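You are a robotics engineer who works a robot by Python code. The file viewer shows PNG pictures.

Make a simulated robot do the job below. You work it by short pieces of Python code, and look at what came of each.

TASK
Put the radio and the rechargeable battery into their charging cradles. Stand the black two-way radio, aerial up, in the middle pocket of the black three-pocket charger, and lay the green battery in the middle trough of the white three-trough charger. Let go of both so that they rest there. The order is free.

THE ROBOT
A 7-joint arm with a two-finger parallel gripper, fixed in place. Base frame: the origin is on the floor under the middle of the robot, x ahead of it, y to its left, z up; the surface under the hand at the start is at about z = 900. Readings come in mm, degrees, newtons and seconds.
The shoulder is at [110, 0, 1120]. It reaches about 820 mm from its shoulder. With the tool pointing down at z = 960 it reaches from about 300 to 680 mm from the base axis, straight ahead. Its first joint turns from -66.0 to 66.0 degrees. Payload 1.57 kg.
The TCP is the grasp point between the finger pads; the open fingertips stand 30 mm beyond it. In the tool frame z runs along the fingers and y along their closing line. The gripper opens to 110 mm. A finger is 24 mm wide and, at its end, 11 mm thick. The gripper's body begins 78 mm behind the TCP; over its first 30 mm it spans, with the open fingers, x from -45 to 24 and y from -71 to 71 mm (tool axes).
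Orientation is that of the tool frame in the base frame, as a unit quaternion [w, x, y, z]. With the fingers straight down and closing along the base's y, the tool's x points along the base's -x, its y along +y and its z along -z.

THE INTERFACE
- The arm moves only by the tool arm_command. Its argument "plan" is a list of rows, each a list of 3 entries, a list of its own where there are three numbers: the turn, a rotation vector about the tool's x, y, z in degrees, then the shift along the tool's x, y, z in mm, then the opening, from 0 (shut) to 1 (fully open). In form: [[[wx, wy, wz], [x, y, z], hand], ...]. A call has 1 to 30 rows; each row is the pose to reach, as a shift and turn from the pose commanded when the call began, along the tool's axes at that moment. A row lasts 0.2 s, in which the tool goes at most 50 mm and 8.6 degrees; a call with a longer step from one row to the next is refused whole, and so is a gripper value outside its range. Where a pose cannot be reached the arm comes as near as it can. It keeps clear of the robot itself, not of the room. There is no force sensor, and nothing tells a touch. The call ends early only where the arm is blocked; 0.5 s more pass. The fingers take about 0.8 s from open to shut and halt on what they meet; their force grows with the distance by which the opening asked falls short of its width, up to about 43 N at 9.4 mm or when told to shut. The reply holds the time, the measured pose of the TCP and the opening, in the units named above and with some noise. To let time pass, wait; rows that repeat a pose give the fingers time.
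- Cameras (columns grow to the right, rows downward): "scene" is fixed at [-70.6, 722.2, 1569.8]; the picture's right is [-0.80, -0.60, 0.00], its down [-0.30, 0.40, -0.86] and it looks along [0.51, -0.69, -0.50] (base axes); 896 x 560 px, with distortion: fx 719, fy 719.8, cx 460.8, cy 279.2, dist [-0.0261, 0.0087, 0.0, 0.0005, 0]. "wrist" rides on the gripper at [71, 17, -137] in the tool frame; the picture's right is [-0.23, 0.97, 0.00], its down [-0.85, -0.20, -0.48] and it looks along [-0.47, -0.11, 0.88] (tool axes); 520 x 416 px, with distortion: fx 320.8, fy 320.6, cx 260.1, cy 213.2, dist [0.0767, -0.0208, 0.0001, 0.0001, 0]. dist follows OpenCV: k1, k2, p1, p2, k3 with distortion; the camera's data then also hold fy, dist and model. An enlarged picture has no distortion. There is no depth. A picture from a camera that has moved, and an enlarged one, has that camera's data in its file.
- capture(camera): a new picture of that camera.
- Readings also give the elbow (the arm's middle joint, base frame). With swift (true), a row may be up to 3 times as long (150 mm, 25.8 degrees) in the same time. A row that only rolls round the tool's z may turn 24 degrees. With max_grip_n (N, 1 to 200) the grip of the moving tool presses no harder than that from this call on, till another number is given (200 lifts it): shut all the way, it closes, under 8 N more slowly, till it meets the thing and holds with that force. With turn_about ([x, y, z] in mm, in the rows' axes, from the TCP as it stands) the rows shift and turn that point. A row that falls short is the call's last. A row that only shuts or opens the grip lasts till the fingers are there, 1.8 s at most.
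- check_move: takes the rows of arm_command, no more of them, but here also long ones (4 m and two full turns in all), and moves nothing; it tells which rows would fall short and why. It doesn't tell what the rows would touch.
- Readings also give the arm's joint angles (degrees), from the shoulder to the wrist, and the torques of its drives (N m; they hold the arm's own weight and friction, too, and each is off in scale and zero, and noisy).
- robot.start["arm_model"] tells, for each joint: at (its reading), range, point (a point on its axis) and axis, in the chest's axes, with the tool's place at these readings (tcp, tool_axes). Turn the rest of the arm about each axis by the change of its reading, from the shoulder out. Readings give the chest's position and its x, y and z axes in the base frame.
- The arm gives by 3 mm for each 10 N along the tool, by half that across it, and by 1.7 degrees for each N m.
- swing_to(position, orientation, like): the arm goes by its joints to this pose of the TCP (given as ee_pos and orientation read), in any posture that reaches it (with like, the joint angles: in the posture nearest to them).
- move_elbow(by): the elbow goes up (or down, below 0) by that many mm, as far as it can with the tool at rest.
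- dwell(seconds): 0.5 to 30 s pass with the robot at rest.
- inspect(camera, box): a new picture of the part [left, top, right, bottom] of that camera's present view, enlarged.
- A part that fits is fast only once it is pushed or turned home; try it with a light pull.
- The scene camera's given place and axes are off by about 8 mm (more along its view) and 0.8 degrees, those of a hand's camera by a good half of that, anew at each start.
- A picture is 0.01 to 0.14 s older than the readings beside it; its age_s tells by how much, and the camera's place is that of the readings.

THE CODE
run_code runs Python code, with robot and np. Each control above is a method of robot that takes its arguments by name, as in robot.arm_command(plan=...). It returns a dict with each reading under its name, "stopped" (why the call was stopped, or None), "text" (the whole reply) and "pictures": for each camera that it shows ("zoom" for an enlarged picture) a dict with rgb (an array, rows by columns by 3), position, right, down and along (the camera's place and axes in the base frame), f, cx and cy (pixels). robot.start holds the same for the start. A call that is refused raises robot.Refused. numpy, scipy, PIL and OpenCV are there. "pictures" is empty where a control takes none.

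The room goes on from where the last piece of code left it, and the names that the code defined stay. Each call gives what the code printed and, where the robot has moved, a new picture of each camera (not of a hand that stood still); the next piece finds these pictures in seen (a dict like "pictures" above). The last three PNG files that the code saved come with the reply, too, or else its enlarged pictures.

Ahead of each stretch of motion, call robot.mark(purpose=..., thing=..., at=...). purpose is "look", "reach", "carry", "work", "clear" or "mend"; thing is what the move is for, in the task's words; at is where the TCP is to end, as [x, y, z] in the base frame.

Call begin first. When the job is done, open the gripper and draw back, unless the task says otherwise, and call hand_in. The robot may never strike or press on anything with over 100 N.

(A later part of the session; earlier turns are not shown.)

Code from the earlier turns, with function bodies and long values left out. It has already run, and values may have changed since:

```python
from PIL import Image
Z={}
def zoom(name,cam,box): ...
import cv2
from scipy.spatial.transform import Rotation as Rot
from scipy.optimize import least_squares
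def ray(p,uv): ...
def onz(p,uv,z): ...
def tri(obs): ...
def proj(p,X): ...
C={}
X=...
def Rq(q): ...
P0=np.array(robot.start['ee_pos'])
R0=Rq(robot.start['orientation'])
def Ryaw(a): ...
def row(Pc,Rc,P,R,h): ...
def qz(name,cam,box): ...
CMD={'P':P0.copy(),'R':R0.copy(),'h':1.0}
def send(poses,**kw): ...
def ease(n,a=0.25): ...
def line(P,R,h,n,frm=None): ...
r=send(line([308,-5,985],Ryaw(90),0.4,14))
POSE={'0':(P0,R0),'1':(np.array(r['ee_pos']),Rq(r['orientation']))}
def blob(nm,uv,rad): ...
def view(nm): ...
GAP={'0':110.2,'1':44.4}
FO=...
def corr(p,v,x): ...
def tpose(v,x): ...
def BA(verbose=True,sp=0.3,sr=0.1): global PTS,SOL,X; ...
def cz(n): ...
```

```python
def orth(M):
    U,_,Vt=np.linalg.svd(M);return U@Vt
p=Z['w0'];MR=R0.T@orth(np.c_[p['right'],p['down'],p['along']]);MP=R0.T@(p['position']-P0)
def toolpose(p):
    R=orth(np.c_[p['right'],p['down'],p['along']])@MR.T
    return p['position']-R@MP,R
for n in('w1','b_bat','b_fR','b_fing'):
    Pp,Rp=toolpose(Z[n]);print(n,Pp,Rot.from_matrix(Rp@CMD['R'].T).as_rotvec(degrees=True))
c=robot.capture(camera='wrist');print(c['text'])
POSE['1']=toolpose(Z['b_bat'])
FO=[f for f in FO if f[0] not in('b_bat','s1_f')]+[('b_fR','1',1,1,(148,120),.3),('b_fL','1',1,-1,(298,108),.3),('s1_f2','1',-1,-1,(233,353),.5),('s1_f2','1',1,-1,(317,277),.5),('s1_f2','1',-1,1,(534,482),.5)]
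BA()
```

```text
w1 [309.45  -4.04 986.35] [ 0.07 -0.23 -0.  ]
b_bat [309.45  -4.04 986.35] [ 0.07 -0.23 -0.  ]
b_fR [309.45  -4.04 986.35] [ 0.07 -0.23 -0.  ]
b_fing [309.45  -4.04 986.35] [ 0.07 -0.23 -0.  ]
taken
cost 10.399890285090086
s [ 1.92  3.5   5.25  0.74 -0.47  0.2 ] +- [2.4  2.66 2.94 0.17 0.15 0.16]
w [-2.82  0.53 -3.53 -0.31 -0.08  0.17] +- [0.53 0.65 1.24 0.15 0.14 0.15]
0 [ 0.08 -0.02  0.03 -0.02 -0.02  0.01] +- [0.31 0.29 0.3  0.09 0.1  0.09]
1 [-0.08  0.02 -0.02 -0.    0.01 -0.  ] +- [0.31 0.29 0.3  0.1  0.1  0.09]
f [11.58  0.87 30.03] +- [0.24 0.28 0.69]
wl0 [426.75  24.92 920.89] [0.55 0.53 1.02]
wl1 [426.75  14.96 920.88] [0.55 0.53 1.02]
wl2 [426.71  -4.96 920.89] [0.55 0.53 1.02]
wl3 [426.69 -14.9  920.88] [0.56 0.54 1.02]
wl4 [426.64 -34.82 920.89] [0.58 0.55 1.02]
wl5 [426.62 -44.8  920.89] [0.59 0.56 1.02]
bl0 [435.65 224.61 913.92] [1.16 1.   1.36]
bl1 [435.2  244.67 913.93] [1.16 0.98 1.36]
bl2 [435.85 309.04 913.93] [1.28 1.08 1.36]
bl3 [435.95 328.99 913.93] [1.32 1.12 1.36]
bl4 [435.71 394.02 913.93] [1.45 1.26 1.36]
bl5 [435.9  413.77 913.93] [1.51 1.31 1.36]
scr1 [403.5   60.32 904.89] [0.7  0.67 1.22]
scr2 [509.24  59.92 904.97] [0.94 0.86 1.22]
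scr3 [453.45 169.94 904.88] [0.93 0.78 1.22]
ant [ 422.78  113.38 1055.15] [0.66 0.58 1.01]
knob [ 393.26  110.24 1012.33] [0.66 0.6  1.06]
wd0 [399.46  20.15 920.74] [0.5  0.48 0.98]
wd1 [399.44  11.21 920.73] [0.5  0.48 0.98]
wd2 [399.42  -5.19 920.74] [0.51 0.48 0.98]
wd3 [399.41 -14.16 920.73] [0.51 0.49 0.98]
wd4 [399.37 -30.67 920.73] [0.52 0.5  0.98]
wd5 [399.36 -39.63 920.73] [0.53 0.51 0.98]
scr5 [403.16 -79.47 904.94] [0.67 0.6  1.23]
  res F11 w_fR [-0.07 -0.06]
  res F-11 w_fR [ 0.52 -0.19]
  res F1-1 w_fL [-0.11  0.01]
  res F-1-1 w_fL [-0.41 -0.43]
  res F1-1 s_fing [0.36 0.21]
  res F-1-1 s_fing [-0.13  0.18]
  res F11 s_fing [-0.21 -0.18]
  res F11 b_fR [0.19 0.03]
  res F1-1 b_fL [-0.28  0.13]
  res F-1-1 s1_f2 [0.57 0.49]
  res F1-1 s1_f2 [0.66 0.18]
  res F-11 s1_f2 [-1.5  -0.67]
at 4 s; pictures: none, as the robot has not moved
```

```python
print({k:v for k,v in c.items() if k!='pictures'}); print(toolpose(c['pictures']['wrist'])[0])
from PIL import ImageDraw
def up(nm,box,k,out):
    im=Image.fromarray(Z[nm]['rgb']).crop(box).resize(((box[2]-box[0])*k,(box[3]-box[1])*k),Image.LANCZOS);im.save(out)
zoom('b_clip','wrist',[0,195,95,285]);zoom('b_bar','wrist',[20,125,120,215]);zoom('s_tr','scene',[440,322,510,372])
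```

```text
{'stopped': None, 'text': 'taken', 'taken': ''}
[309.45  -4.04 986.35]
b_clip (417, 520, 3) {'position': array([ 291.6,  -75.5, 1123.5]), 'right': array([-0.97,  0.23, -0.  ]), 'down': array([0.2 , 0.85, 0.48]), 'along': array([ 0.11,  0.47, -0.88]), 'f': 1516.7, 'cx': 1231.2, 'cy': 84.6, 'age_s': 0.047}
b_bar (417, 520, 3) {'position': array([ 291.6,  -75.5, 1123.5]), 'right': array([-0.97,  0.23, -0.  ]), 'down': array([0.2 , 0.85, 0.48]), 'along': array([ 0.11,  0.47, -0.88]), 'f': 1513.9, 'cx': 1132.4, 'cy': 408.8, 'age_s': 0.047}
s_tr (563, 896, 3) {'position': array([ -70.6,  722.2, 1569.8]), 'right': array([-0.8, -0.6,  0. ]), 'down': array([-0.3 ,  0.4 , -0.86]), 'along': array([ 0.51, -0.69, -0.5 ]), 'f': 8107.4, 'cx': 288.1, 'cy': -482.4, 'age_s': 0.112}
at 4 s; pictures: b_clip.png, b_bar.png, s_tr.png
```

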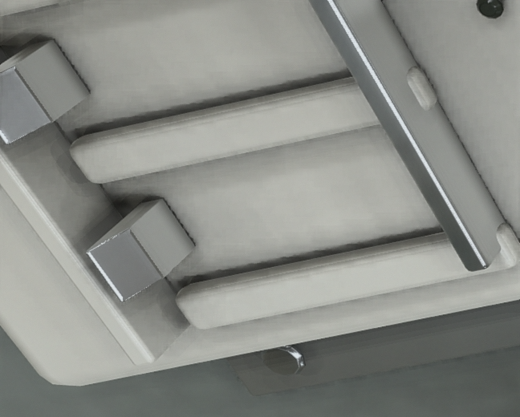

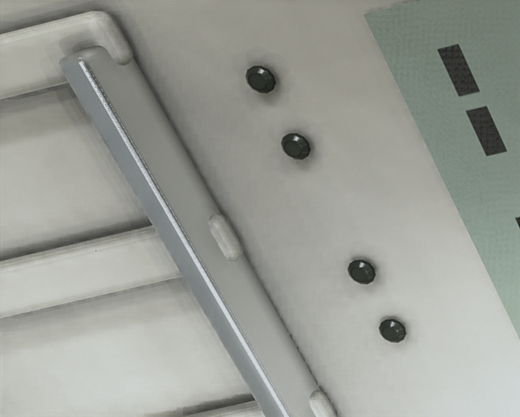

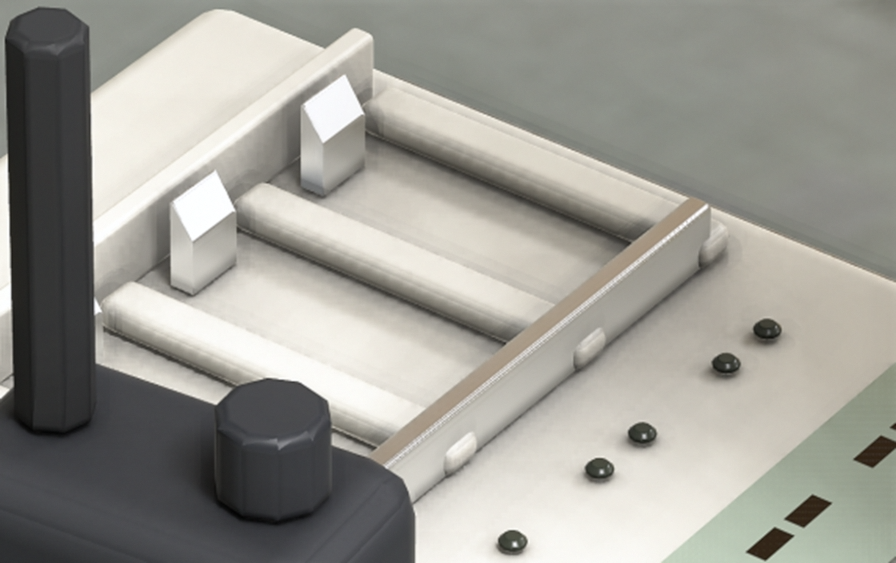

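```python
def T(label,*obs):
    Xp,e=tri([(cz(n),uv) for n,uv in obs]);print(label,Xp,np.array(e));return Xp
T('peak+y',('s_tr',(173,201)),('b_clip',(8,143)),('w_white',(315,304)))
T('peak-y',('s_tr',(216,170)),('w_white',(283,310)))
T('sh+y',('s_tr',(193,240)),('b_clip',(53,121)))
T('sh-y',('s_tr',(235,209)),('b_clip',(17,69)))
T('bot+y',('s_tr',(193,295)),('b_clip',(90,92)),('w_white',(317,270)))
T('bot-y',('s_tr',(235,265)),('b_clip',(53,39)),('w_white',(286,276)))
T('bar in',('s_tr',(694,198)),('b_bar',(62,65)))
T('bar out',('s_tr',(709,205)),('b_bar',(80,58)))
T('ridge stub -y top',('s_tr',(589,340)),('b_bar',(221,237)),('w_white',(192,129)))
T('ridge stub +y top',('s_tr',(460,444)),('b_clip',(419,88)),('w_white',(293,106)))
T('ridge end',('s_tr',(124,291)),('b_clip',(88,163)))
T('wall top +y',('s_white',(123,305)),('b_clip',(142,358)),('w_white',(467,289)))
# ridge edges on planes
for z in (920.5,923,925.5):
    print(z,[onz(cz('w_white'),uv,z).round(1).tolist() for uv in [(213,230),(240,230),(320,220),(346,220)]])
# battery
for z in (905,907,909,911):
    print(z,'b',[onz(cz('b_bat'),uv,z).round(1).tolist() for uv in [(178,76),(264,54),(246,335),(320,318)]])
    print(z,'w',[onz(cz('w_bat'),uv,z).round(1).tolist() for uv in [(125,197),(147,264),(335,146),(354,211)]])
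    print(z,'s',[onz(cz('s_bat'),uv,z).round(1).tolist() for uv in [(312,371)]])
```

```text
peak+y [498.43  -5.11 934.69] [0.38 0.38 0.52]
peak-y [497.86 -14.13 935.57] [0.24 0.24]
sh+y [494.66  -5.28 929.7 ] [0.32 0.32]
sh-y [494.39 -14.47 929.84] [0.34 0.34]
bot+y [495.04  -5.14 920.5 ] [0.24 0.24 0.31]
bot-y [495.06 -14.7  920.29] [0.16 0.14 0.27]
bar in [445.09 -53.97 930.27] [0.07 0.07]
bar out [442.67 -54.21 929.87] [0.02 0.02]
ridge stub -y top [442.36 -25.06 923.62] [0.28 0.25 0.33]
ridge stub +y top [442.24   4.8  923.72] [0.39 0.31 0.31]
ridge end [498.99   4.58 924.84] [0.44 0.44]
wall top +y [505.59  37.89 931.47] [0.58 0.48 0.84]
920.5 [[475.5, -30.4, 920.5], [477.3, -22.7, 920.5], [479.6, 0.9, 920.5], [481.3, 8.3, 920.5]]
923 [[474.4, -29.5, 923.0], [476.2, -21.9, 923.0], [478.4, 1.6, 923.0], [480.1, 8.9, 923.0]]
925.5 [[473.2, -28.7, 925.5], [475.0, -21.1, 925.5], [477.3, 2.3, 925.5], [479.0, 9.6, 925.5]]
905 b [[317.3, -31.6, 905.0], [302.9, -31.8, 905.0], [317.1, 15.5, 905.0], [303.5, 15.3, 905.0]]
905 w [[303.3, -33.2, 905.0], [317.7, -33.8, 905.0], [303.8, 14.7, 905.0], [317.5, 14.3, 905.0]]
905 s [[310.9, 13.5, 905.0]]
907 b [[317.1, -32.0, 907.0], [302.8, -32.2, 907.0], [316.9, 14.6, 907.0], [303.4, 14.5, 907.0]]
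907 w [[303.1, -32.5, 907.0], [317.4, -33.2, 907.0], [303.6, 15.2, 907.0], [317.3, 14.7, 907.0]]
907 s [[309.8, 15.7, 907.0]]
909 b [[316.9, -32.4, 909.0], [302.7, -32.6, 909.0], [316.7, 13.8, 909.0], [303.3, 13.6, 909.0]]
909 w [[302.9, -31.9, 909.0], [317.2, -32.5, 909.0], [303.4, 15.7, 909.0], [317.0, 15.2, 909.0]]
909 s [[308.6, 17.8, 909.0]]
911 b [[316.7, -32.8, 911.0], [302.6, -33.0, 911.0], [316.5, 13.0, 911.0], [303.2, 12.8, 911.0]]
911 w [[302.7, -31.2, 911.0], [316.9, -31.8, 911.0], [303.2, 16.1, 911.0], [316.8, 15.7, 911.0]]
911 s [[307.4, 20.0, 911.0]]
at 4 s; pictures: none, as the robot has not moved
```

```python
def circ(c,ax,r,n=48):
    ax=np.array(ax,float);ax/=np.linalg.norm(ax);a=np.cross(ax,[0,0,1.]) if abs(ax[2])<.9 else np.cross(ax,[1.,0,0]);a/=np.linalg.norm(a);b=np.cross(ax,a)
    t=np.linspace(0,2*np.pi,n+1);return np.array(c)+r*(np.outer(np.cos(t),a)+np.outer(np.sin(t),b))
def overlay(nm,polys,out,k=2,box=None):
    c=cz(nm);im=Image.fromarray(Z[nm]['rgb']);im=im.resize((im.width*k,im.height*k),Image.LANCZOS);d=ImageDraw.Draw(im)
    for P in polys:
        uv=(proj(c,np.array(P))+.5)*k-.5;d.line([tuple(a) for a in uv],fill=(255,0,0),width=1)
    if box: im=im.crop([b*k for b in box])
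    im.save(out)
def batpolys(A,B,r=7):
    A=np.array(A,float);B=np.array(B,float);ax=(B-A)/np.linalg.norm(B-A)
    return [circ(A+ax*.8,ax,r),circ(B-ax*.8,ax,r),circ(A,ax,r-.8),circ(B,ax,r-.8),circ(A-ax*1.2,ax,2.4)]
A=[309.9,-33.3,907.3];B=[310.2,15.3,907.3]
overlay('b_bat',batpolys(A,B),'o1.png',3,(140,20,360,370));overlay('w_bat',batpolys(A,B),'o2.png',3,(100,120,380,290));overlay('s_bat',batpolys(A,B),'o3.png',2,(240,100,580,440))
print(onz(cz('s_tr'),(172,286),920.3),onz(cz('s_tr'),(135,281),920.3),onz(cz('b_clip'),(192,326),920.3))
```

```text
[499.02  -5.73 920.3 ] [503.88  -3.65 920.3 ] [504.91  39.64 920.3 ]
at 4 s; pictures: o1.png, o2.png, o3.png
```

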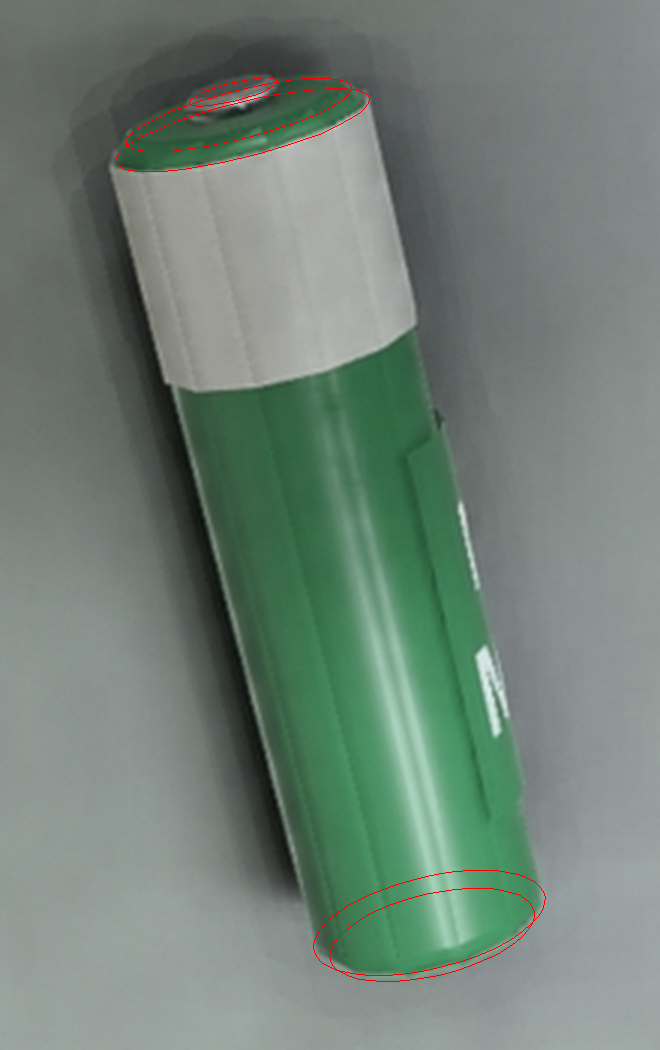

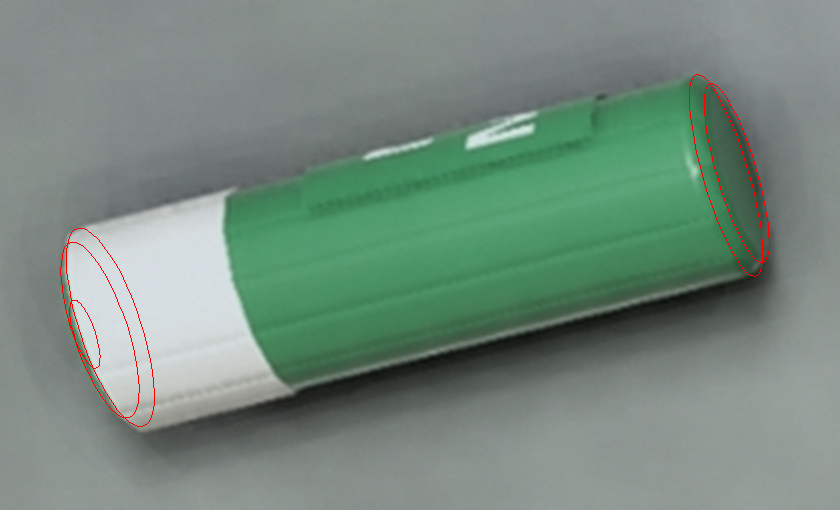

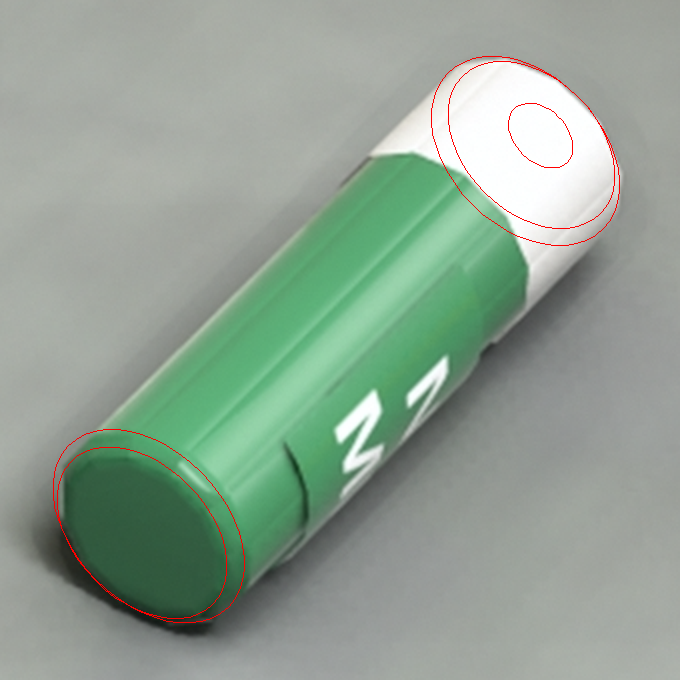

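```python
Pg=np.array([309.5,-9.7,934.3]);Rg=Ryaw(89.7)
ps=line(Pg,Rg,0.27,5)
print(robot.check_move(plan=[row(CMD['P'],CMD['R'],*p) for p in ps])['text'])
robot.mark(purpose='reach',thing='green battery',at=Pg.tolist())
r=send(ps)
zoom('c_bat','wrist',[195,130,335,242]);zoom('s2_f','scene',[515,365,600,425])
print(toolpose(Z['c_bat'])[0])
```

```text
every row is in reach
stopped None pos [311.3, -9.1, 936.4] err [1.8 0.6 2.1] rot err [ 0.08 -0.08  0.06] gap 34.9 t 5.5
 joints [-18.3, 26.3, -13.2, 147.2, 39.8, 9.1, -122.8] tq [-0.72, -7.25, -1.13, -0.06, -0.11, 0.04, -0.01]
c_bat (417, 520, 3) {'position': array([ 293.2,  -79.2, 1072.1]), 'right': array([-0.97,  0.23, -0.  ]), 'down': array([0.2 , 0.85, 0.48]), 'along': array([ 0.11,  0.47, -0.88]), 'f': 1196.8, 'cx': 241.9, 'cy': 309.5, 'age_s': 0.03}
s2_f (563, 896, 3) {'position': array([ -70.6,  722.2, 1569.8]), 'right': array([-0.8, -0.6,  0. ]), 'down': array([-0.3 ,  0.4 , -0.86]), 'along': array([ 0.51, -0.69, -0.5 ]), 'f': 6726.2, 'cx': -457.8, 'cy': -802.0, 'age_s': 0.062}
[311.08  -8.24 934.7 ]
at 6 s; pictures: scene, wrist, c_bat.png, s2_f.png
```

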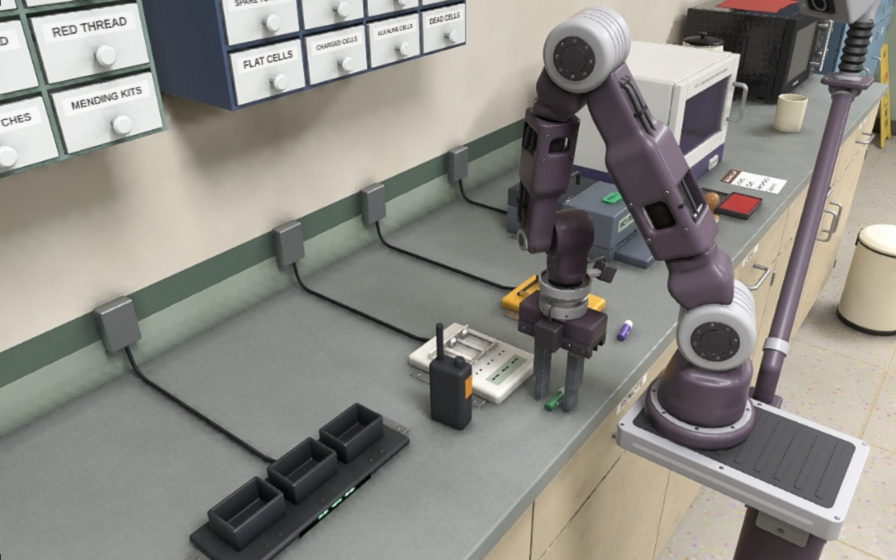

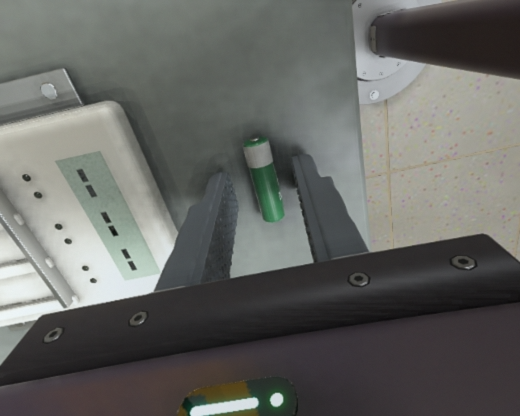

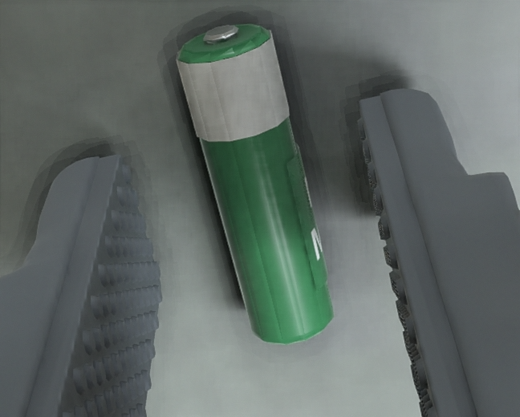

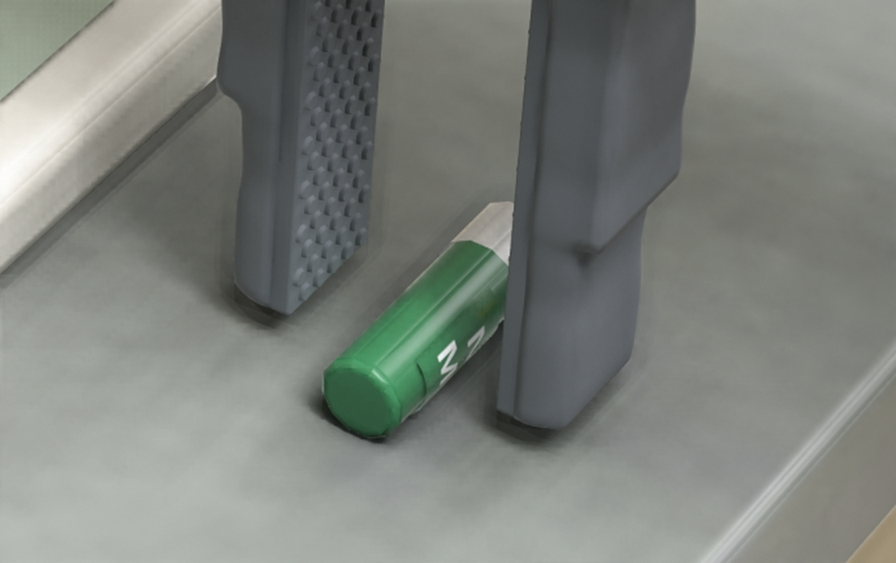

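```python
zoom('c_led','wrist',[10,160,160,295]);zoom('c_scr','wrist',[10,55,100,127])
POSE['c']=toolpose(Z['c_bat'])
def refine(nm,keys,rad):
    c=cz(nm)
    for k in keys:
        uv=proj(c,PTS[k])[0]
        if rad<uv[0]<Z[nm]['rgb'].shape[1]-rad and rad<uv[1]<Z[nm]['rgb'].shape[0]-rad:
            b=blob(nm,uv,rad);print(k,uv,np.array(b)-uv);C[k]=[o for o in C[k] if o[0]!=nm]+[(nm,b)]
refine('c_led',['wl%d'%i for i in range(6)],18);refine('c_led',['wd%d'%i for i in range(6)],32)
```

```text
c_led (417, 520, 3) {'position': array([ 293.2,  -79.2, 1072.1]), 'right': array([-0.97,  0.23, -0.  ]), 'down': array([0.2 , 0.85, 0.48]), 'along': array([ 0.11,  0.47, -0.88]), 'f': 1001.4, 'cx': 791.0, 'cy': 164.5, 'age_s': 0.03}
c_scr (417, 520, 3) {'position': array([ 293.2,  -79.2, 1072.1]), 'right': array([-0.97,  0.23, -0.  ]), 'down': array([0.2 , 0.85, 0.48]), 'along': array([ 0.11,  0.47, -0.88]), 'f': 1894.5, 'cx': 1428.9, 'cy': 907.1, 'age_s': 0.03}
wl0 [277.49 375.75] [ 3.21 -6.99]
wl1 [253.28 337.28] [ 3.31 -6.8 ]
wl2 [201.46 254.59] [ 4.   -6.14]
wl3 [173.61 210.1 ] [ 4.35 -6.  ]
wl4 [113.24 113.76] [ 5.22 -5.2 ]
wl5 [80.48 61.42] [ 5.37 -4.74]
wd0 [394.45 331.63] [ 2.23 -6.1 ]
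wd1 [374.84 295.26] [ 2.25 -6.15]
wd2 [336.55 224.29] [ 2.43 -5.93]
wd3 [314.2  182.86] [ 2.68 -5.62]
wd4 [270.24 101.28] [ 3.04 -5.18]
wd5 [244.65  53.8 ] [ 3.2  -4.95]
at 6 s; pictures: c_led.png, c_scr.png
```

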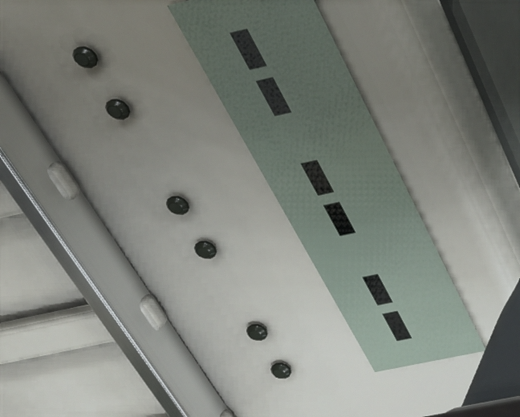

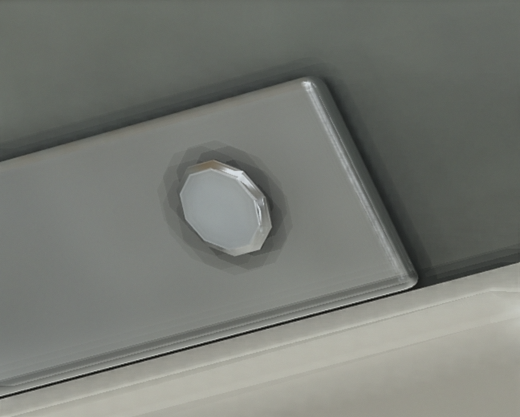

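```python
C['scr5']=[('w_disp',(55.5,220.5)),('b_scr',(200,170)),('c_scr',(220,212))]
C['nub']=[('b_bat',(216.5,50)),('c_bat',(219.5,32.5))]
GAP['c']=29.9
FO=[f for f in FO if not(f[0]=='s1_f2' and f[3]==1)]+[('c_bat','c',1,1,(360,100),.4),('c_bat','c',1,-1,(119,154),.4),('s2_f','c',-1,-1,(287,314),.5),('s2_f','c',1,-1,(367,246),.5)]
BA(sp=0.6,sr=0.12)
for v in POSE: print(v,tpose(v,X)[0])
print(onz(cz('s_bat'),(312,371),PTS['nub'][2]))
T('neg',('s_bat',(312,371)),('w_bat',(345,178)))
```

```text
cost 28.59191958918113
s [ 2.08  3.58  0.46  0.73 -0.5   0.15] +- [2.73 2.81 3.2  0.18 0.17 0.18]
w [-2.58  0.69 -4.32 -0.26 -0.09  0.18] +- [0.65 0.67 1.22 0.16 0.16 0.15]
0 [ 0.23 -0.07  0.25 -0.   -0.02  0.06] +- [0.59 0.55 0.64 0.11 0.11 0.12]
1 [-0.12 -0.1  -0.85 -0.    0.06 -0.01] +- [0.44 0.44 0.67 0.11 0.13 0.1 ]
c [-0.08  0.17  0.33  0.03 -0.05 -0.05] +- [0.45 0.45 0.65 0.11 0.12 0.11]
f [11.63  1.3  30.06] +- [0.23 0.31 0.69]
wl0 [427.02  24.86 919.62] [0.64 0.6  1.13]
wl1 [427.03  14.85 919.61] [0.64 0.6  1.13]
wl2 [426.98  -5.13 919.62] [0.65 0.6  1.13]
wl3 [426.96 -15.12 919.62] [0.65 0.61 1.13]
wl4 [426.9  -35.1  919.63] [0.66 0.63 1.13]
wl5 [426.89 -45.12 919.63] [0.67 0.64 1.13]
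bl0 [436.03 225.43 912.28] [1.25 1.09 1.42]
bl1 [435.57 245.59 912.29] [1.26 1.09 1.42]
bl2 [436.18 310.31 912.28] [1.4  1.2  1.42]
bl3 [436.26 330.38 912.29] [1.44 1.25 1.42]
bl4 [435.98 395.78 912.29] [1.59 1.41 1.42]
bl5 [436.16 415.63 912.29] [1.65 1.46 1.42]
scr1 [403.63  60.43 903.58] [0.77 0.73 1.31]
scr2 [509.85  60.16 903.64] [1.03 0.94 1.32]
scr3 [453.77 170.59 903.55] [1.03 0.89 1.32]
ant [ 423.16  113.65 1054.44] [0.78 0.67 1.09]
knob [ 393.45  110.48 1011.42] [0.75 0.67 1.13]
wd0 [399.59  20.1  919.54] [0.59 0.55 1.09]
wd1 [399.59  11.1  919.53] [0.59 0.55 1.09]
wd2 [399.57  -5.37 919.54] [0.59 0.55 1.09]
wd3 [399.56 -14.37 919.53] [0.6  0.56 1.09]
wd4 [399.52 -30.95 919.54] [0.61 0.58 1.09]
wd5 [399.52 -39.95 919.53] [0.61 0.59 1.09]
scr5 [403.7  -79.91 903.67] [0.74 0.68 1.32]
nub [309.84 -34.9  906.2 ] [0.69 1.34 5.4 ]
  res F11 w_fR [-0.11 -0.06]
  res F-11 w_fR [ 0.5  -0.19]
  res F1-1 w_fL [-0.48  0.12]
  res F-1-1 w_fL [-0.78 -0.32]
  res F1-1 s_fing [0.35 0.25]
  res F-1-1 s_fing [-0.1   0.23]
  res F11 s_fing [-0.32 -0.12]
  res F11 b_fR [0.3 0. ]
  res F1-1 b_fL [-0.79  0.27]
  res F-1-1 s1_f2 [0.03 0.22]
  res F1-1 s1_f2 [ 0.13 -0.07]
  res F11 c_bat [-2.6  0.7]
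  res F1-1 c_bat [ 2.19 -0.34]
  res F-1-1 s2_f [1.5  1.05]
  res F1-1 s2_f [ 1.26 -0.24]
0 [ 325.33  121.33 1276.15]
1 [309.33  -4.14 985.5 ]
c [311.    -8.06 935.03]
[309.12  16.02 906.2 ]
neg [310.05  14.67 904.86] [0.18 0.18]
at 6 s; pictures: none, as the robot has not moved
```

```python
GAP['c']=34.7
C['nub'].append(('w_bat',(129.0,230.5)))
C['nub'].pop()
BA(False,sp=0.6,sr=0.12)
for v in POSE: print(v,tpose(v,X)[0])
print(PTS['wd2'],PTS['scr5'],PTS['nub'])
# silhouette fit of the battery's sides
def edgepts(nm,A,B,r=7):
    c=cz(nm);g=cv2.GaussianBlur(Z[nm]['rgb'].astype(np.float32),(0,0),.6);gr=g[...,1]-(g[...,0]+g[...,2])/2;gr=gr/(g.mean(2)+10)
    A=np.array(A);B=np.array(B);ax=(B-A)/np.linalg.norm(B-A);out=[]
    for t in np.linspace(.3,.93,10):
        Q=A+(B-A)*t;n=np.cross(ax,Q-c['position']);n/=np.linalg.norm(n)
        for sg in(1,-1):
            ss=np.linspace(4.5,10,111);uv=proj(c,Q+sg*np.outer(ss,n));val=cv2.remap(gr,uv[:,:1].astype(np.float32),uv[:,1:].astype(np.float32),cv2.INTER_LINEAR)[:,0]
            th=(np.median(val[:20])+np.median(val[-15:]))/2;i=np.nonzero(val>th)[0][-1];out.append((sg,ss[i]))
    o=np.array(out);return np.median(o[o[:,0]>0,1]),np.median(o[o[:,0]<0,1]),n
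for zc in (905,906,907):
    for nm in('w_bat','b_bat','c_bat','s_bat'):
        print(zc,nm,edgepts(nm,[309.9,-33.5,zc],[310.2,15.3,zc]))
A=[309.9,-33.6,906];B=[310.2,15.3,906]
overlay('c_bat',batpolys(A,B),'o1.png',3,(140,10,360,370));overlay('w_bat',batpolys(A,B),'o2.png',3,(100,120,380,290));overlay('s_bat',batpolys(A,B),'o3.png',2,(240,100,580,440))
```

```text
cost 11.733060715871252
s [ 2.43  3.36  1.97  0.71 -0.52  0.16] +- [2.64 2.72 3.14 0.17 0.16 0.17]
w [-2.9   0.76 -4.18 -0.25 -0.05  0.17] +- [0.55 0.66 1.15 0.16 0.15 0.14]
0 [ 0.25 -0.04  0.1  -0.01 -0.03  0.06] +- [0.6  0.55 0.58 0.11 0.11 0.12]
1 [-0.03 -0.06 -0.76 -0.01  0.09 -0.02] +- [0.44 0.44 0.72 0.11 0.15 0.1 ]
c [-0.19  0.11  0.54  0.02 -0.06 -0.04] +- [0.45 0.44 0.74 0.11 0.13 0.1 ]
f [11.62  1.02 30.06] +- [0.22 0.25 0.69]
0 [ 325.35  121.36 1276.  ]
1 [309.42  -4.1  985.59]
c [310.89  -8.13 935.24]
[399.72  -5.29 919.59] [403.82 -79.8  903.84] [310.11 -34.57 905.04]
905 w_bat (np.float64(6.675000000000001), np.float64(6.375), array([-0.99,  0.01, -0.11]))
905 b_bat (np.float64(6.800000000000001), np.float64(6.475), array([-1.  ,  0.01, -0.07]))
905 c_bat (np.float64(6.8500000000000005), np.float64(6.2), array([-1.  ,  0.01, -0.08]))
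905 s_bat (np.float64(6.225), np.float64(6.575), array([-0.86,  0.01, -0.51]))
906 w_bat (np.float64(6.75), np.float64(6.275), array([-0.99,  0.01, -0.11]))
906 b_bat (np.float64(6.775), np.float64(6.375), array([-1.  ,  0.01, -0.07]))
906 c_bat (np.float64(6.775), np.float64(6.074999999999999), array([-1.  ,  0.01, -0.08]))
906 s_bat (np.float64(6.675000000000001), np.float64(6.074999999999999), array([-0.86,  0.01, -0.51]))
907 w_bat (np.float64(6.825), np.float64(6.125), array([-0.99,  0.01, -0.11]))
907 b_bat (np.float64(6.8), np.float64(6.275), array([-1.  ,  0.01, -0.07]))
907 c_bat (np.float64(6.75), np.float64(6.0), array([-1.  ,  0.01, -0.08]))
907 s_bat (np.float64(7.15), np.float64(5.625), array([-0.86,  0.01, -0.51]))
at 6 s; pictures: o1.png, o2.png, o3.png
```

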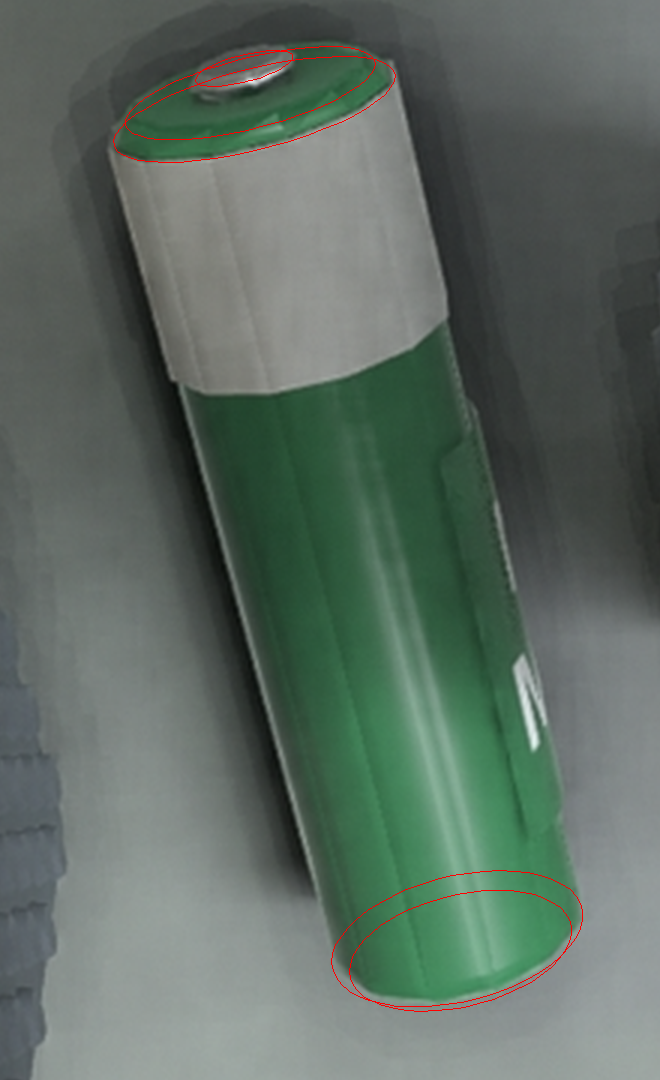

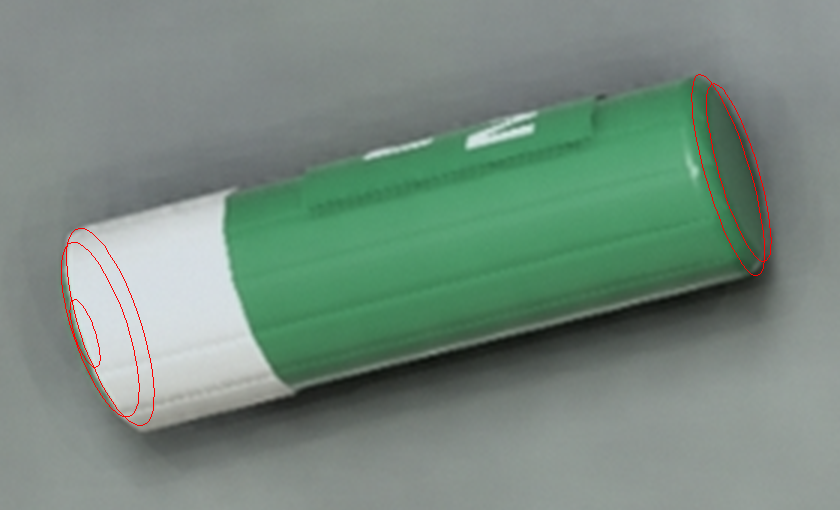

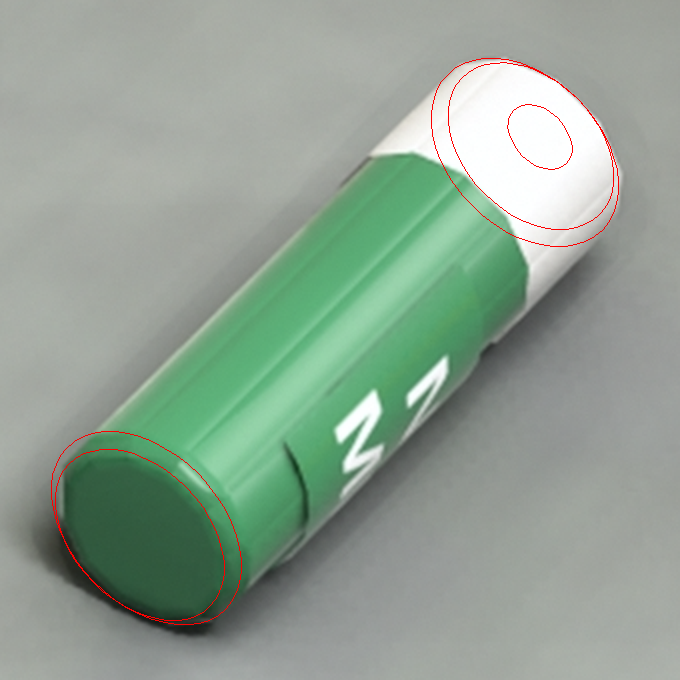

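```python
Pg=CMD['P']+np.array([-0.6,-0.8,-2.6])
robot.mark(purpose='reach',thing='green battery',at=Pg.round(1).tolist())
r=send([(Pg,Rg,0.22),(Pg,Rg,0.0)],max_grip_n=30)
zoom('d_bat','wrist',[205,125,325,232]);zoom('s3_f','scene',[515,365,600,425])
print(toolpose(Z['d_bat'])[0])
```

```text
stopped None pos [308.9, -9.7, 933.2] err [0.  0.8 1.5] rot err [ 0.08 -0.08 -0.02] gap 12.5 t 6.6
 joints [-16.7, 26.8, -11.8, 147.4, 40.4, 8.2, -123.7] tq [-0.45, -6.98, -1.14, -0.36, -0.07, 0.01, -0.01]
d_bat (417, 520, 3) {'position': array([ 291.1,  -80.9, 1070.2]), 'right': array([-0.97,  0.23, -0.  ]), 'down': array([0.2 , 0.85, 0.48]), 'along': array([ 0.11,  0.46, -0.88]), 'f': 1255.9, 'cx': 240.9, 'cy': 343.5, 'age_s': 0.034}
s3_f (563, 896, 3) {'position': array([ -70.6,  722.2, 1569.8]), 'right': array([-0.8, -0.6,  0. ]), 'down': array([-0.3 ,  0.4 , -0.86]), 'along': array([ 0.51, -0.69, -0.5 ]), 'f': 6726.2, 'cx': -457.8, 'cy': -802.0, 'age_s': 0.099}
[309.25 -10.12 932.74]
at 7 s; pictures: scene, wrist, d_bat.png, s3_f.png
```

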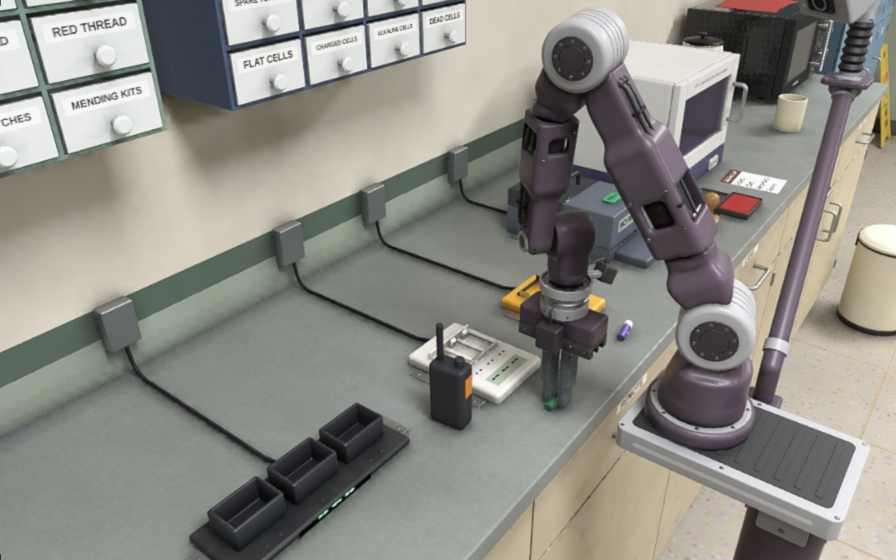

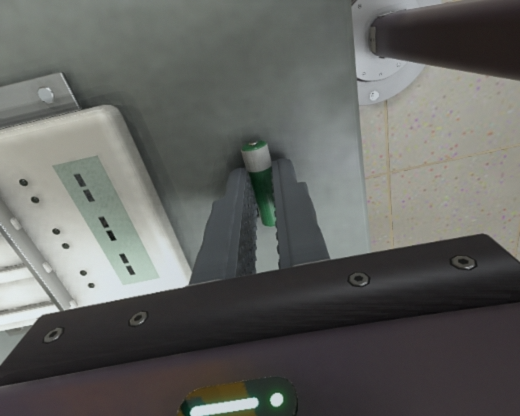

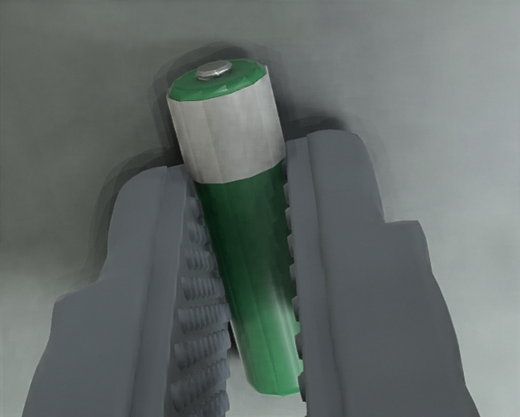

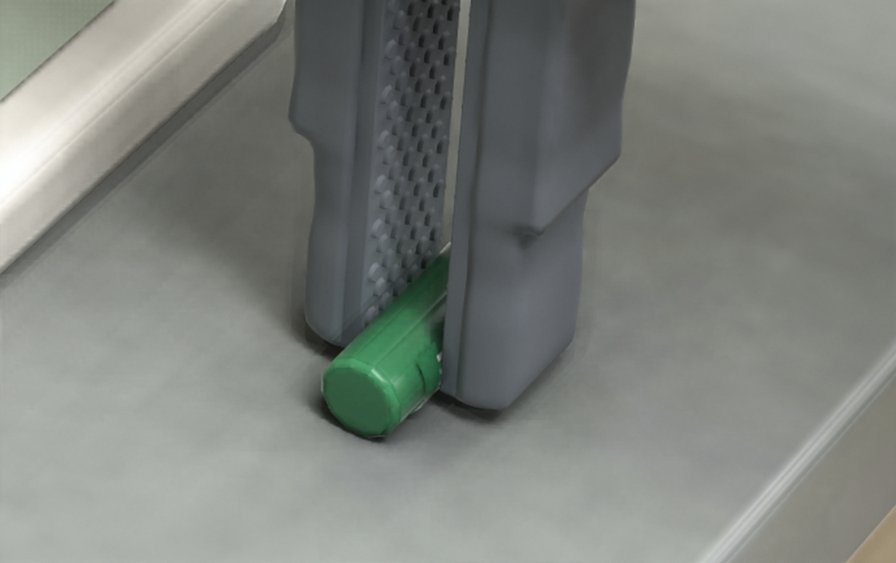

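```python
def bez(ctrl,R,h,n,rs=(0,1),hs=(0,1),a=0.25):
    from math import comb
    pts=np.array([CMD['P']]+list(ctrl),float);m=len(pts)-1;t=np.linspace(0,1,400)
    B=sum(comb(m,i)*((1-t)**(m-i)*t**i)[:,None]*pts[i] for i in range(m+1));L=np.r_[0,np.cumsum(np.linalg.norm(np.diff(B,axis=0),axis=1))];L/=L[-1]
    rv=Rot.from_matrix(R@CMD['R'].T).as_rotvec();out=[]
    for s in ease(n,a):
        P=np.array([np.interp(s,L,B[:,k]) for k in range(3)]);u=np.clip((s-rs[0])/(rs[1]-rs[0]),0,1);w=np.clip((s-hs[0])/(hs[1]-hs[0]),0,1)
        out.append((P,Rot.from_rotvec(rv*u).as_matrix()@CMD['R'],float(np.clip(CMD['h']+(h-CMD['h'])*w,0,1))))
    return out
def chk(ps):
    st=[(np.linalg.norm(b[0]-a[0]),np.degrees(Rot.from_matrix(b[1]@a[1].T).magnitude())) for a,b in zip([(CMD['P'],CMD['R'])]+ps[:-1],ps)]
    print('max step',np.max(st,0));t=robot.check_move(plan=[row(CMD['P'],CMD['R'],*p) for p in ps])['text'];print(t);return t.startswith('every row')
Ph=np.array([471.5,-10.3,971.5])
ps=bez([CMD['P']+[0,0,75],Ph+[-25,0,45],Ph],Ryaw(0),0,16,rs=(0.04,0.98),a=.2)
print(np.array([p[0] for p in ps]).round(0).tolist())
if chk(ps):
    robot.mark(purpose='carry',thing='green battery',at=Ph.tolist())
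    r=send(ps)
    zoom('e_bat','wrist',[185,120,345,248]);zoom('s4_f','scene',[425,305,520,372]);print(toolpose(Z['e_bat'])[0])
```

```text
[[309.0, -10.0, 935.0], [311.0, -10.0, 945.0], [316.0, -10.0, 958.0], [325.0, -10.0, 970.0], [336.0, -10.0, 980.0], [349.0, -10.0, 987.0], [363.0, -10.0, 992.0], [378.0, -10.0, 996.0], [392.0, -10.0, 998.0], [407.0, -10.0, 999.0], [422.0, -10.0, 997.0], [437.0, -10.0, 994.0], [451.0, -10.0, 989.0], [463.0, -10.0, 982.0], [470.0, -10.0, 975.0], [472.0, -10.0, 972.0]]
max step [14.94  6.96]
every row is in reach
stopped None pos [471.7, -9.5, 971.9] err [0.2 0.8 0.4] rot err [ 0.11 -0.11  0.11] gap 0.2 t 10.2
 joints [-37.4, 46.6, -53.6, 105.4, 47.1, 53.3, -38.3] tq [-0.26, -10.48, -3.35, -1.2, -0.32, -0.18, -0.09]
e_bat (417, 520, 3) {'position': array([ 400.2,    6.9, 1108.5]), 'right': array([0.23, 0.97, 0.  ]), 'down': array([ 0.85, -0.2 ,  0.48]), 'along': array([ 0.47, -0.11, -0.88]), 'f': 1048.1, 'cx': 244.2, 'cy': 303.1, 'age_s': 0.046}
s4_f (563, 896, 3) {'position': array([ -70.6,  722.2, 1569.8]), 'right': array([-0.8, -0.6,  0. ]), 'down': array([-0.3 ,  0.4 , -0.86]), 'along': array([ 0.51, -0.69, -0.5 ]), 'f': 6047.7, 'cx': 349.7, 'cy': -216.8, 'age_s': 0.111}
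[471.46 -10.25 971.16]
at 10 s; pictures: scene, wrist, e_bat.png, s4_f.png
```

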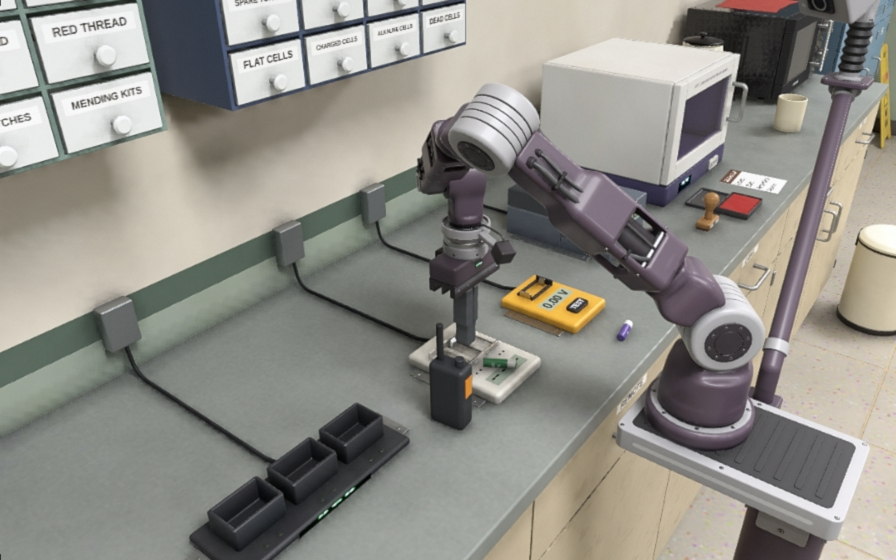

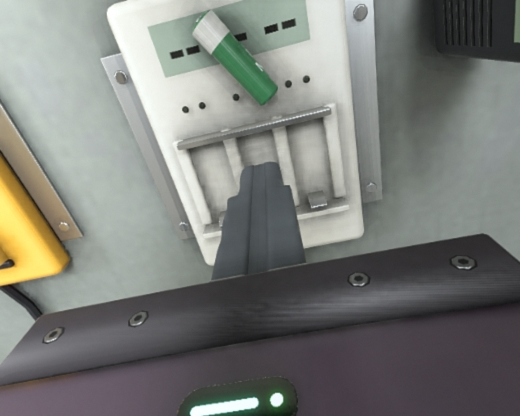

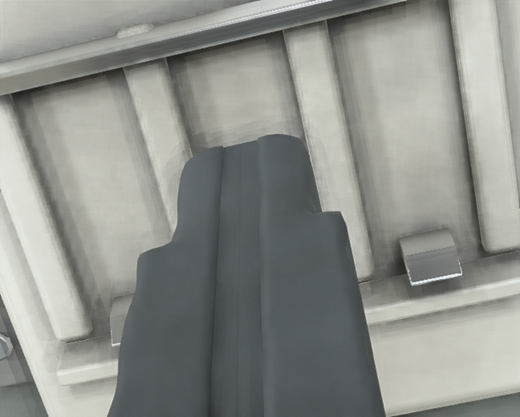

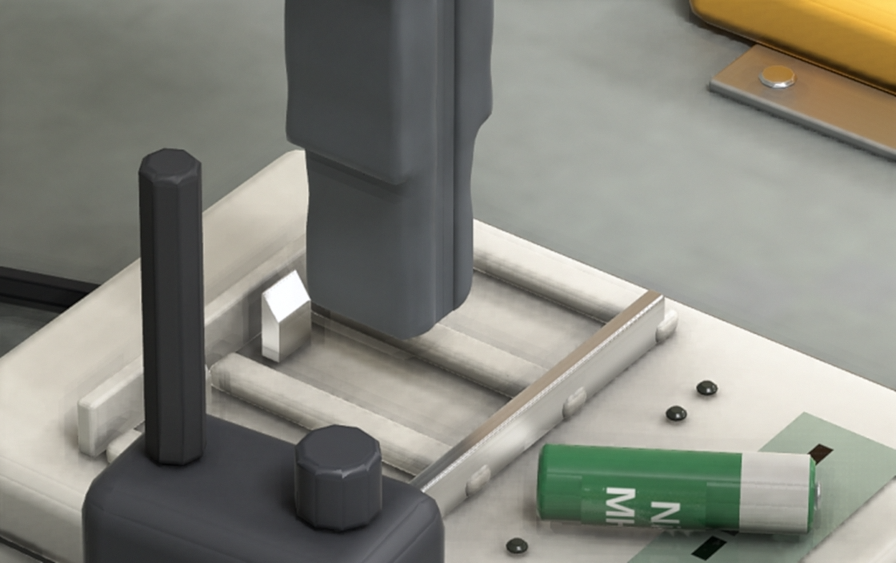

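```python
Z['e_full']=seen['wrist'];POSE['e']=toolpose(Z['e_bat'])
zoom('e_b2','wrist',[160,0,320,128]);qz('e_scrL','wrist',[85,45,172,115]);qz('e_scrR','wrist',[320,0,407,70]);qz('e_scrR2','wrist',[320,155,407,225]);zoom('s4_b','scene',[470,340,535,385]);zoom('e_rad','wrist',[400,0,520,96])
X['e']=np.zeros(6)
refine('e_b2',['wl0','wl1','wl4','wl5'],14)
for n,k in(('e_scrL','scr5'),('e_scrR','scr1'),('e_scrR2','scr2')):print(n,proj(cz(n),PTS[k]))
```

```text
e_b2 (417, 520, 3) {'position': array([ 400.2,    6.9, 1108.5]), 'right': array([0.23, 0.97, 0.  ]), 'down': array([ 0.85, -0.2 ,  0.48]), 'along': array([ 0.47, -0.11, -0.88]), 'f': 1053.4, 'cx': 324.8, 'cy': 686.2, 'age_s': 0.046}
s4_b (563, 896, 3) {'position': array([ -70.6,  722.2, 1569.8]), 'right': array([-0.8, -0.6,  0. ]), 'down': array([-0.3 ,  0.4 , -0.86]), 'along': array([ 0.51, -0.69, -0.5 ]), 'f': 8993.1, 'cx': -73.6, 'cy': -759.4, 'age_s': 0.111}
e_rad (417, 520, 3) {'position': array([ 400.2,    6.9, 1108.5]), 'right': array([0.23, 0.97, 0.  ]), 'down': array([ 0.85, -0.2 ,  0.48]), 'along': array([ 0.47, -0.11, -0.88]), 'f': 1434.4, 'cx': -597.7, 'cy': 919.3, 'age_s': 0.046}
wl0 [477.78 261.29] [-3.62 -6.67]
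wl1 [420.32 275.64] [-4.18 -6.44]
wl4 [143.23 343.64] [-5.57 -6.06]
wl5 [ 89.58 356.92] [-5.44 -5.87]
e_scrL [[226.82 206.08]]
e_scrR [[250.96  92.42]]
e_scrR2 [[313.78 204.37]]
at 10 s; pictures: e_b2.png, s4_b.png, e_rad.png
```

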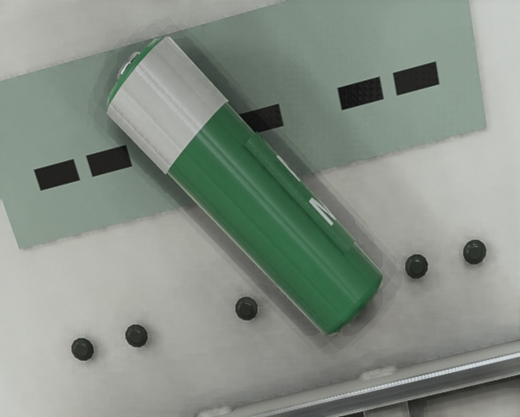

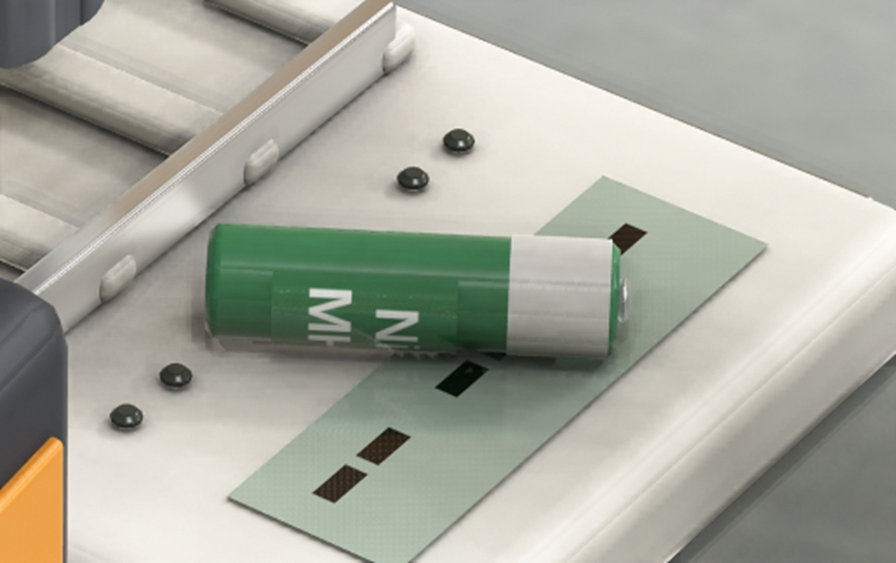

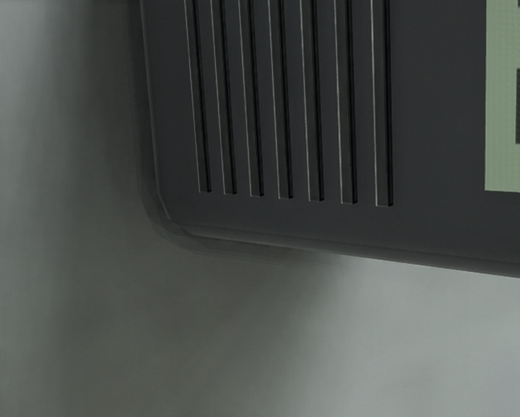

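```python
refine('e_b2',['wl3'],16);refine('e_b2',['wd0','wd1'],30);refine('e_b2',['wd5'],30)
Image.fromarray(np.hstack([Z[n]['rgb'] for n in('e_scrL','e_scrR','e_scrR2')])).save('o1.png')
zoom('e_tip','wrist',[215,140,302,210]);zoom('s4_tip','scene',[440,315,490,352])
```

```text
wl3 [252.16 316.92] [-5.71 -7.4 ]
wd0 [420.65  89.42] [ -4.93 -11.36]
wd1 [365.5  104.15] [ -5.45 -11.14]
wd5 [ 64.11 184.38] [ -7.48 -10.  ]
e_tip (417, 520, 3) {'position': array([ 400.2,    6.9, 1108.5]), 'right': array([0.23, 0.97, 0.  ]), 'down': array([ 0.85, -0.2 ,  0.48]), 'along': array([ 0.47, -0.11, -0.88]), 'f': 1918.6, 'cx': 269.3, 'cy': 436.4, 'age_s': 0.046}
s4_tip (563, 896, 3) {'position': array([ -70.6,  722.2, 1569.8]), 'right': array([-0.8, -0.6,  0. ]), 'down': array([-0.3 ,  0.4 , -0.86]), 'along': array([ 0.51, -0.69, -0.5 ]), 'f': 10962.2, 'cx': 384.3, 'cy': -545.5, 'age_s': 0.111}
at 10 s; pictures: o1.png, e_tip.png, s4_tip.png
```

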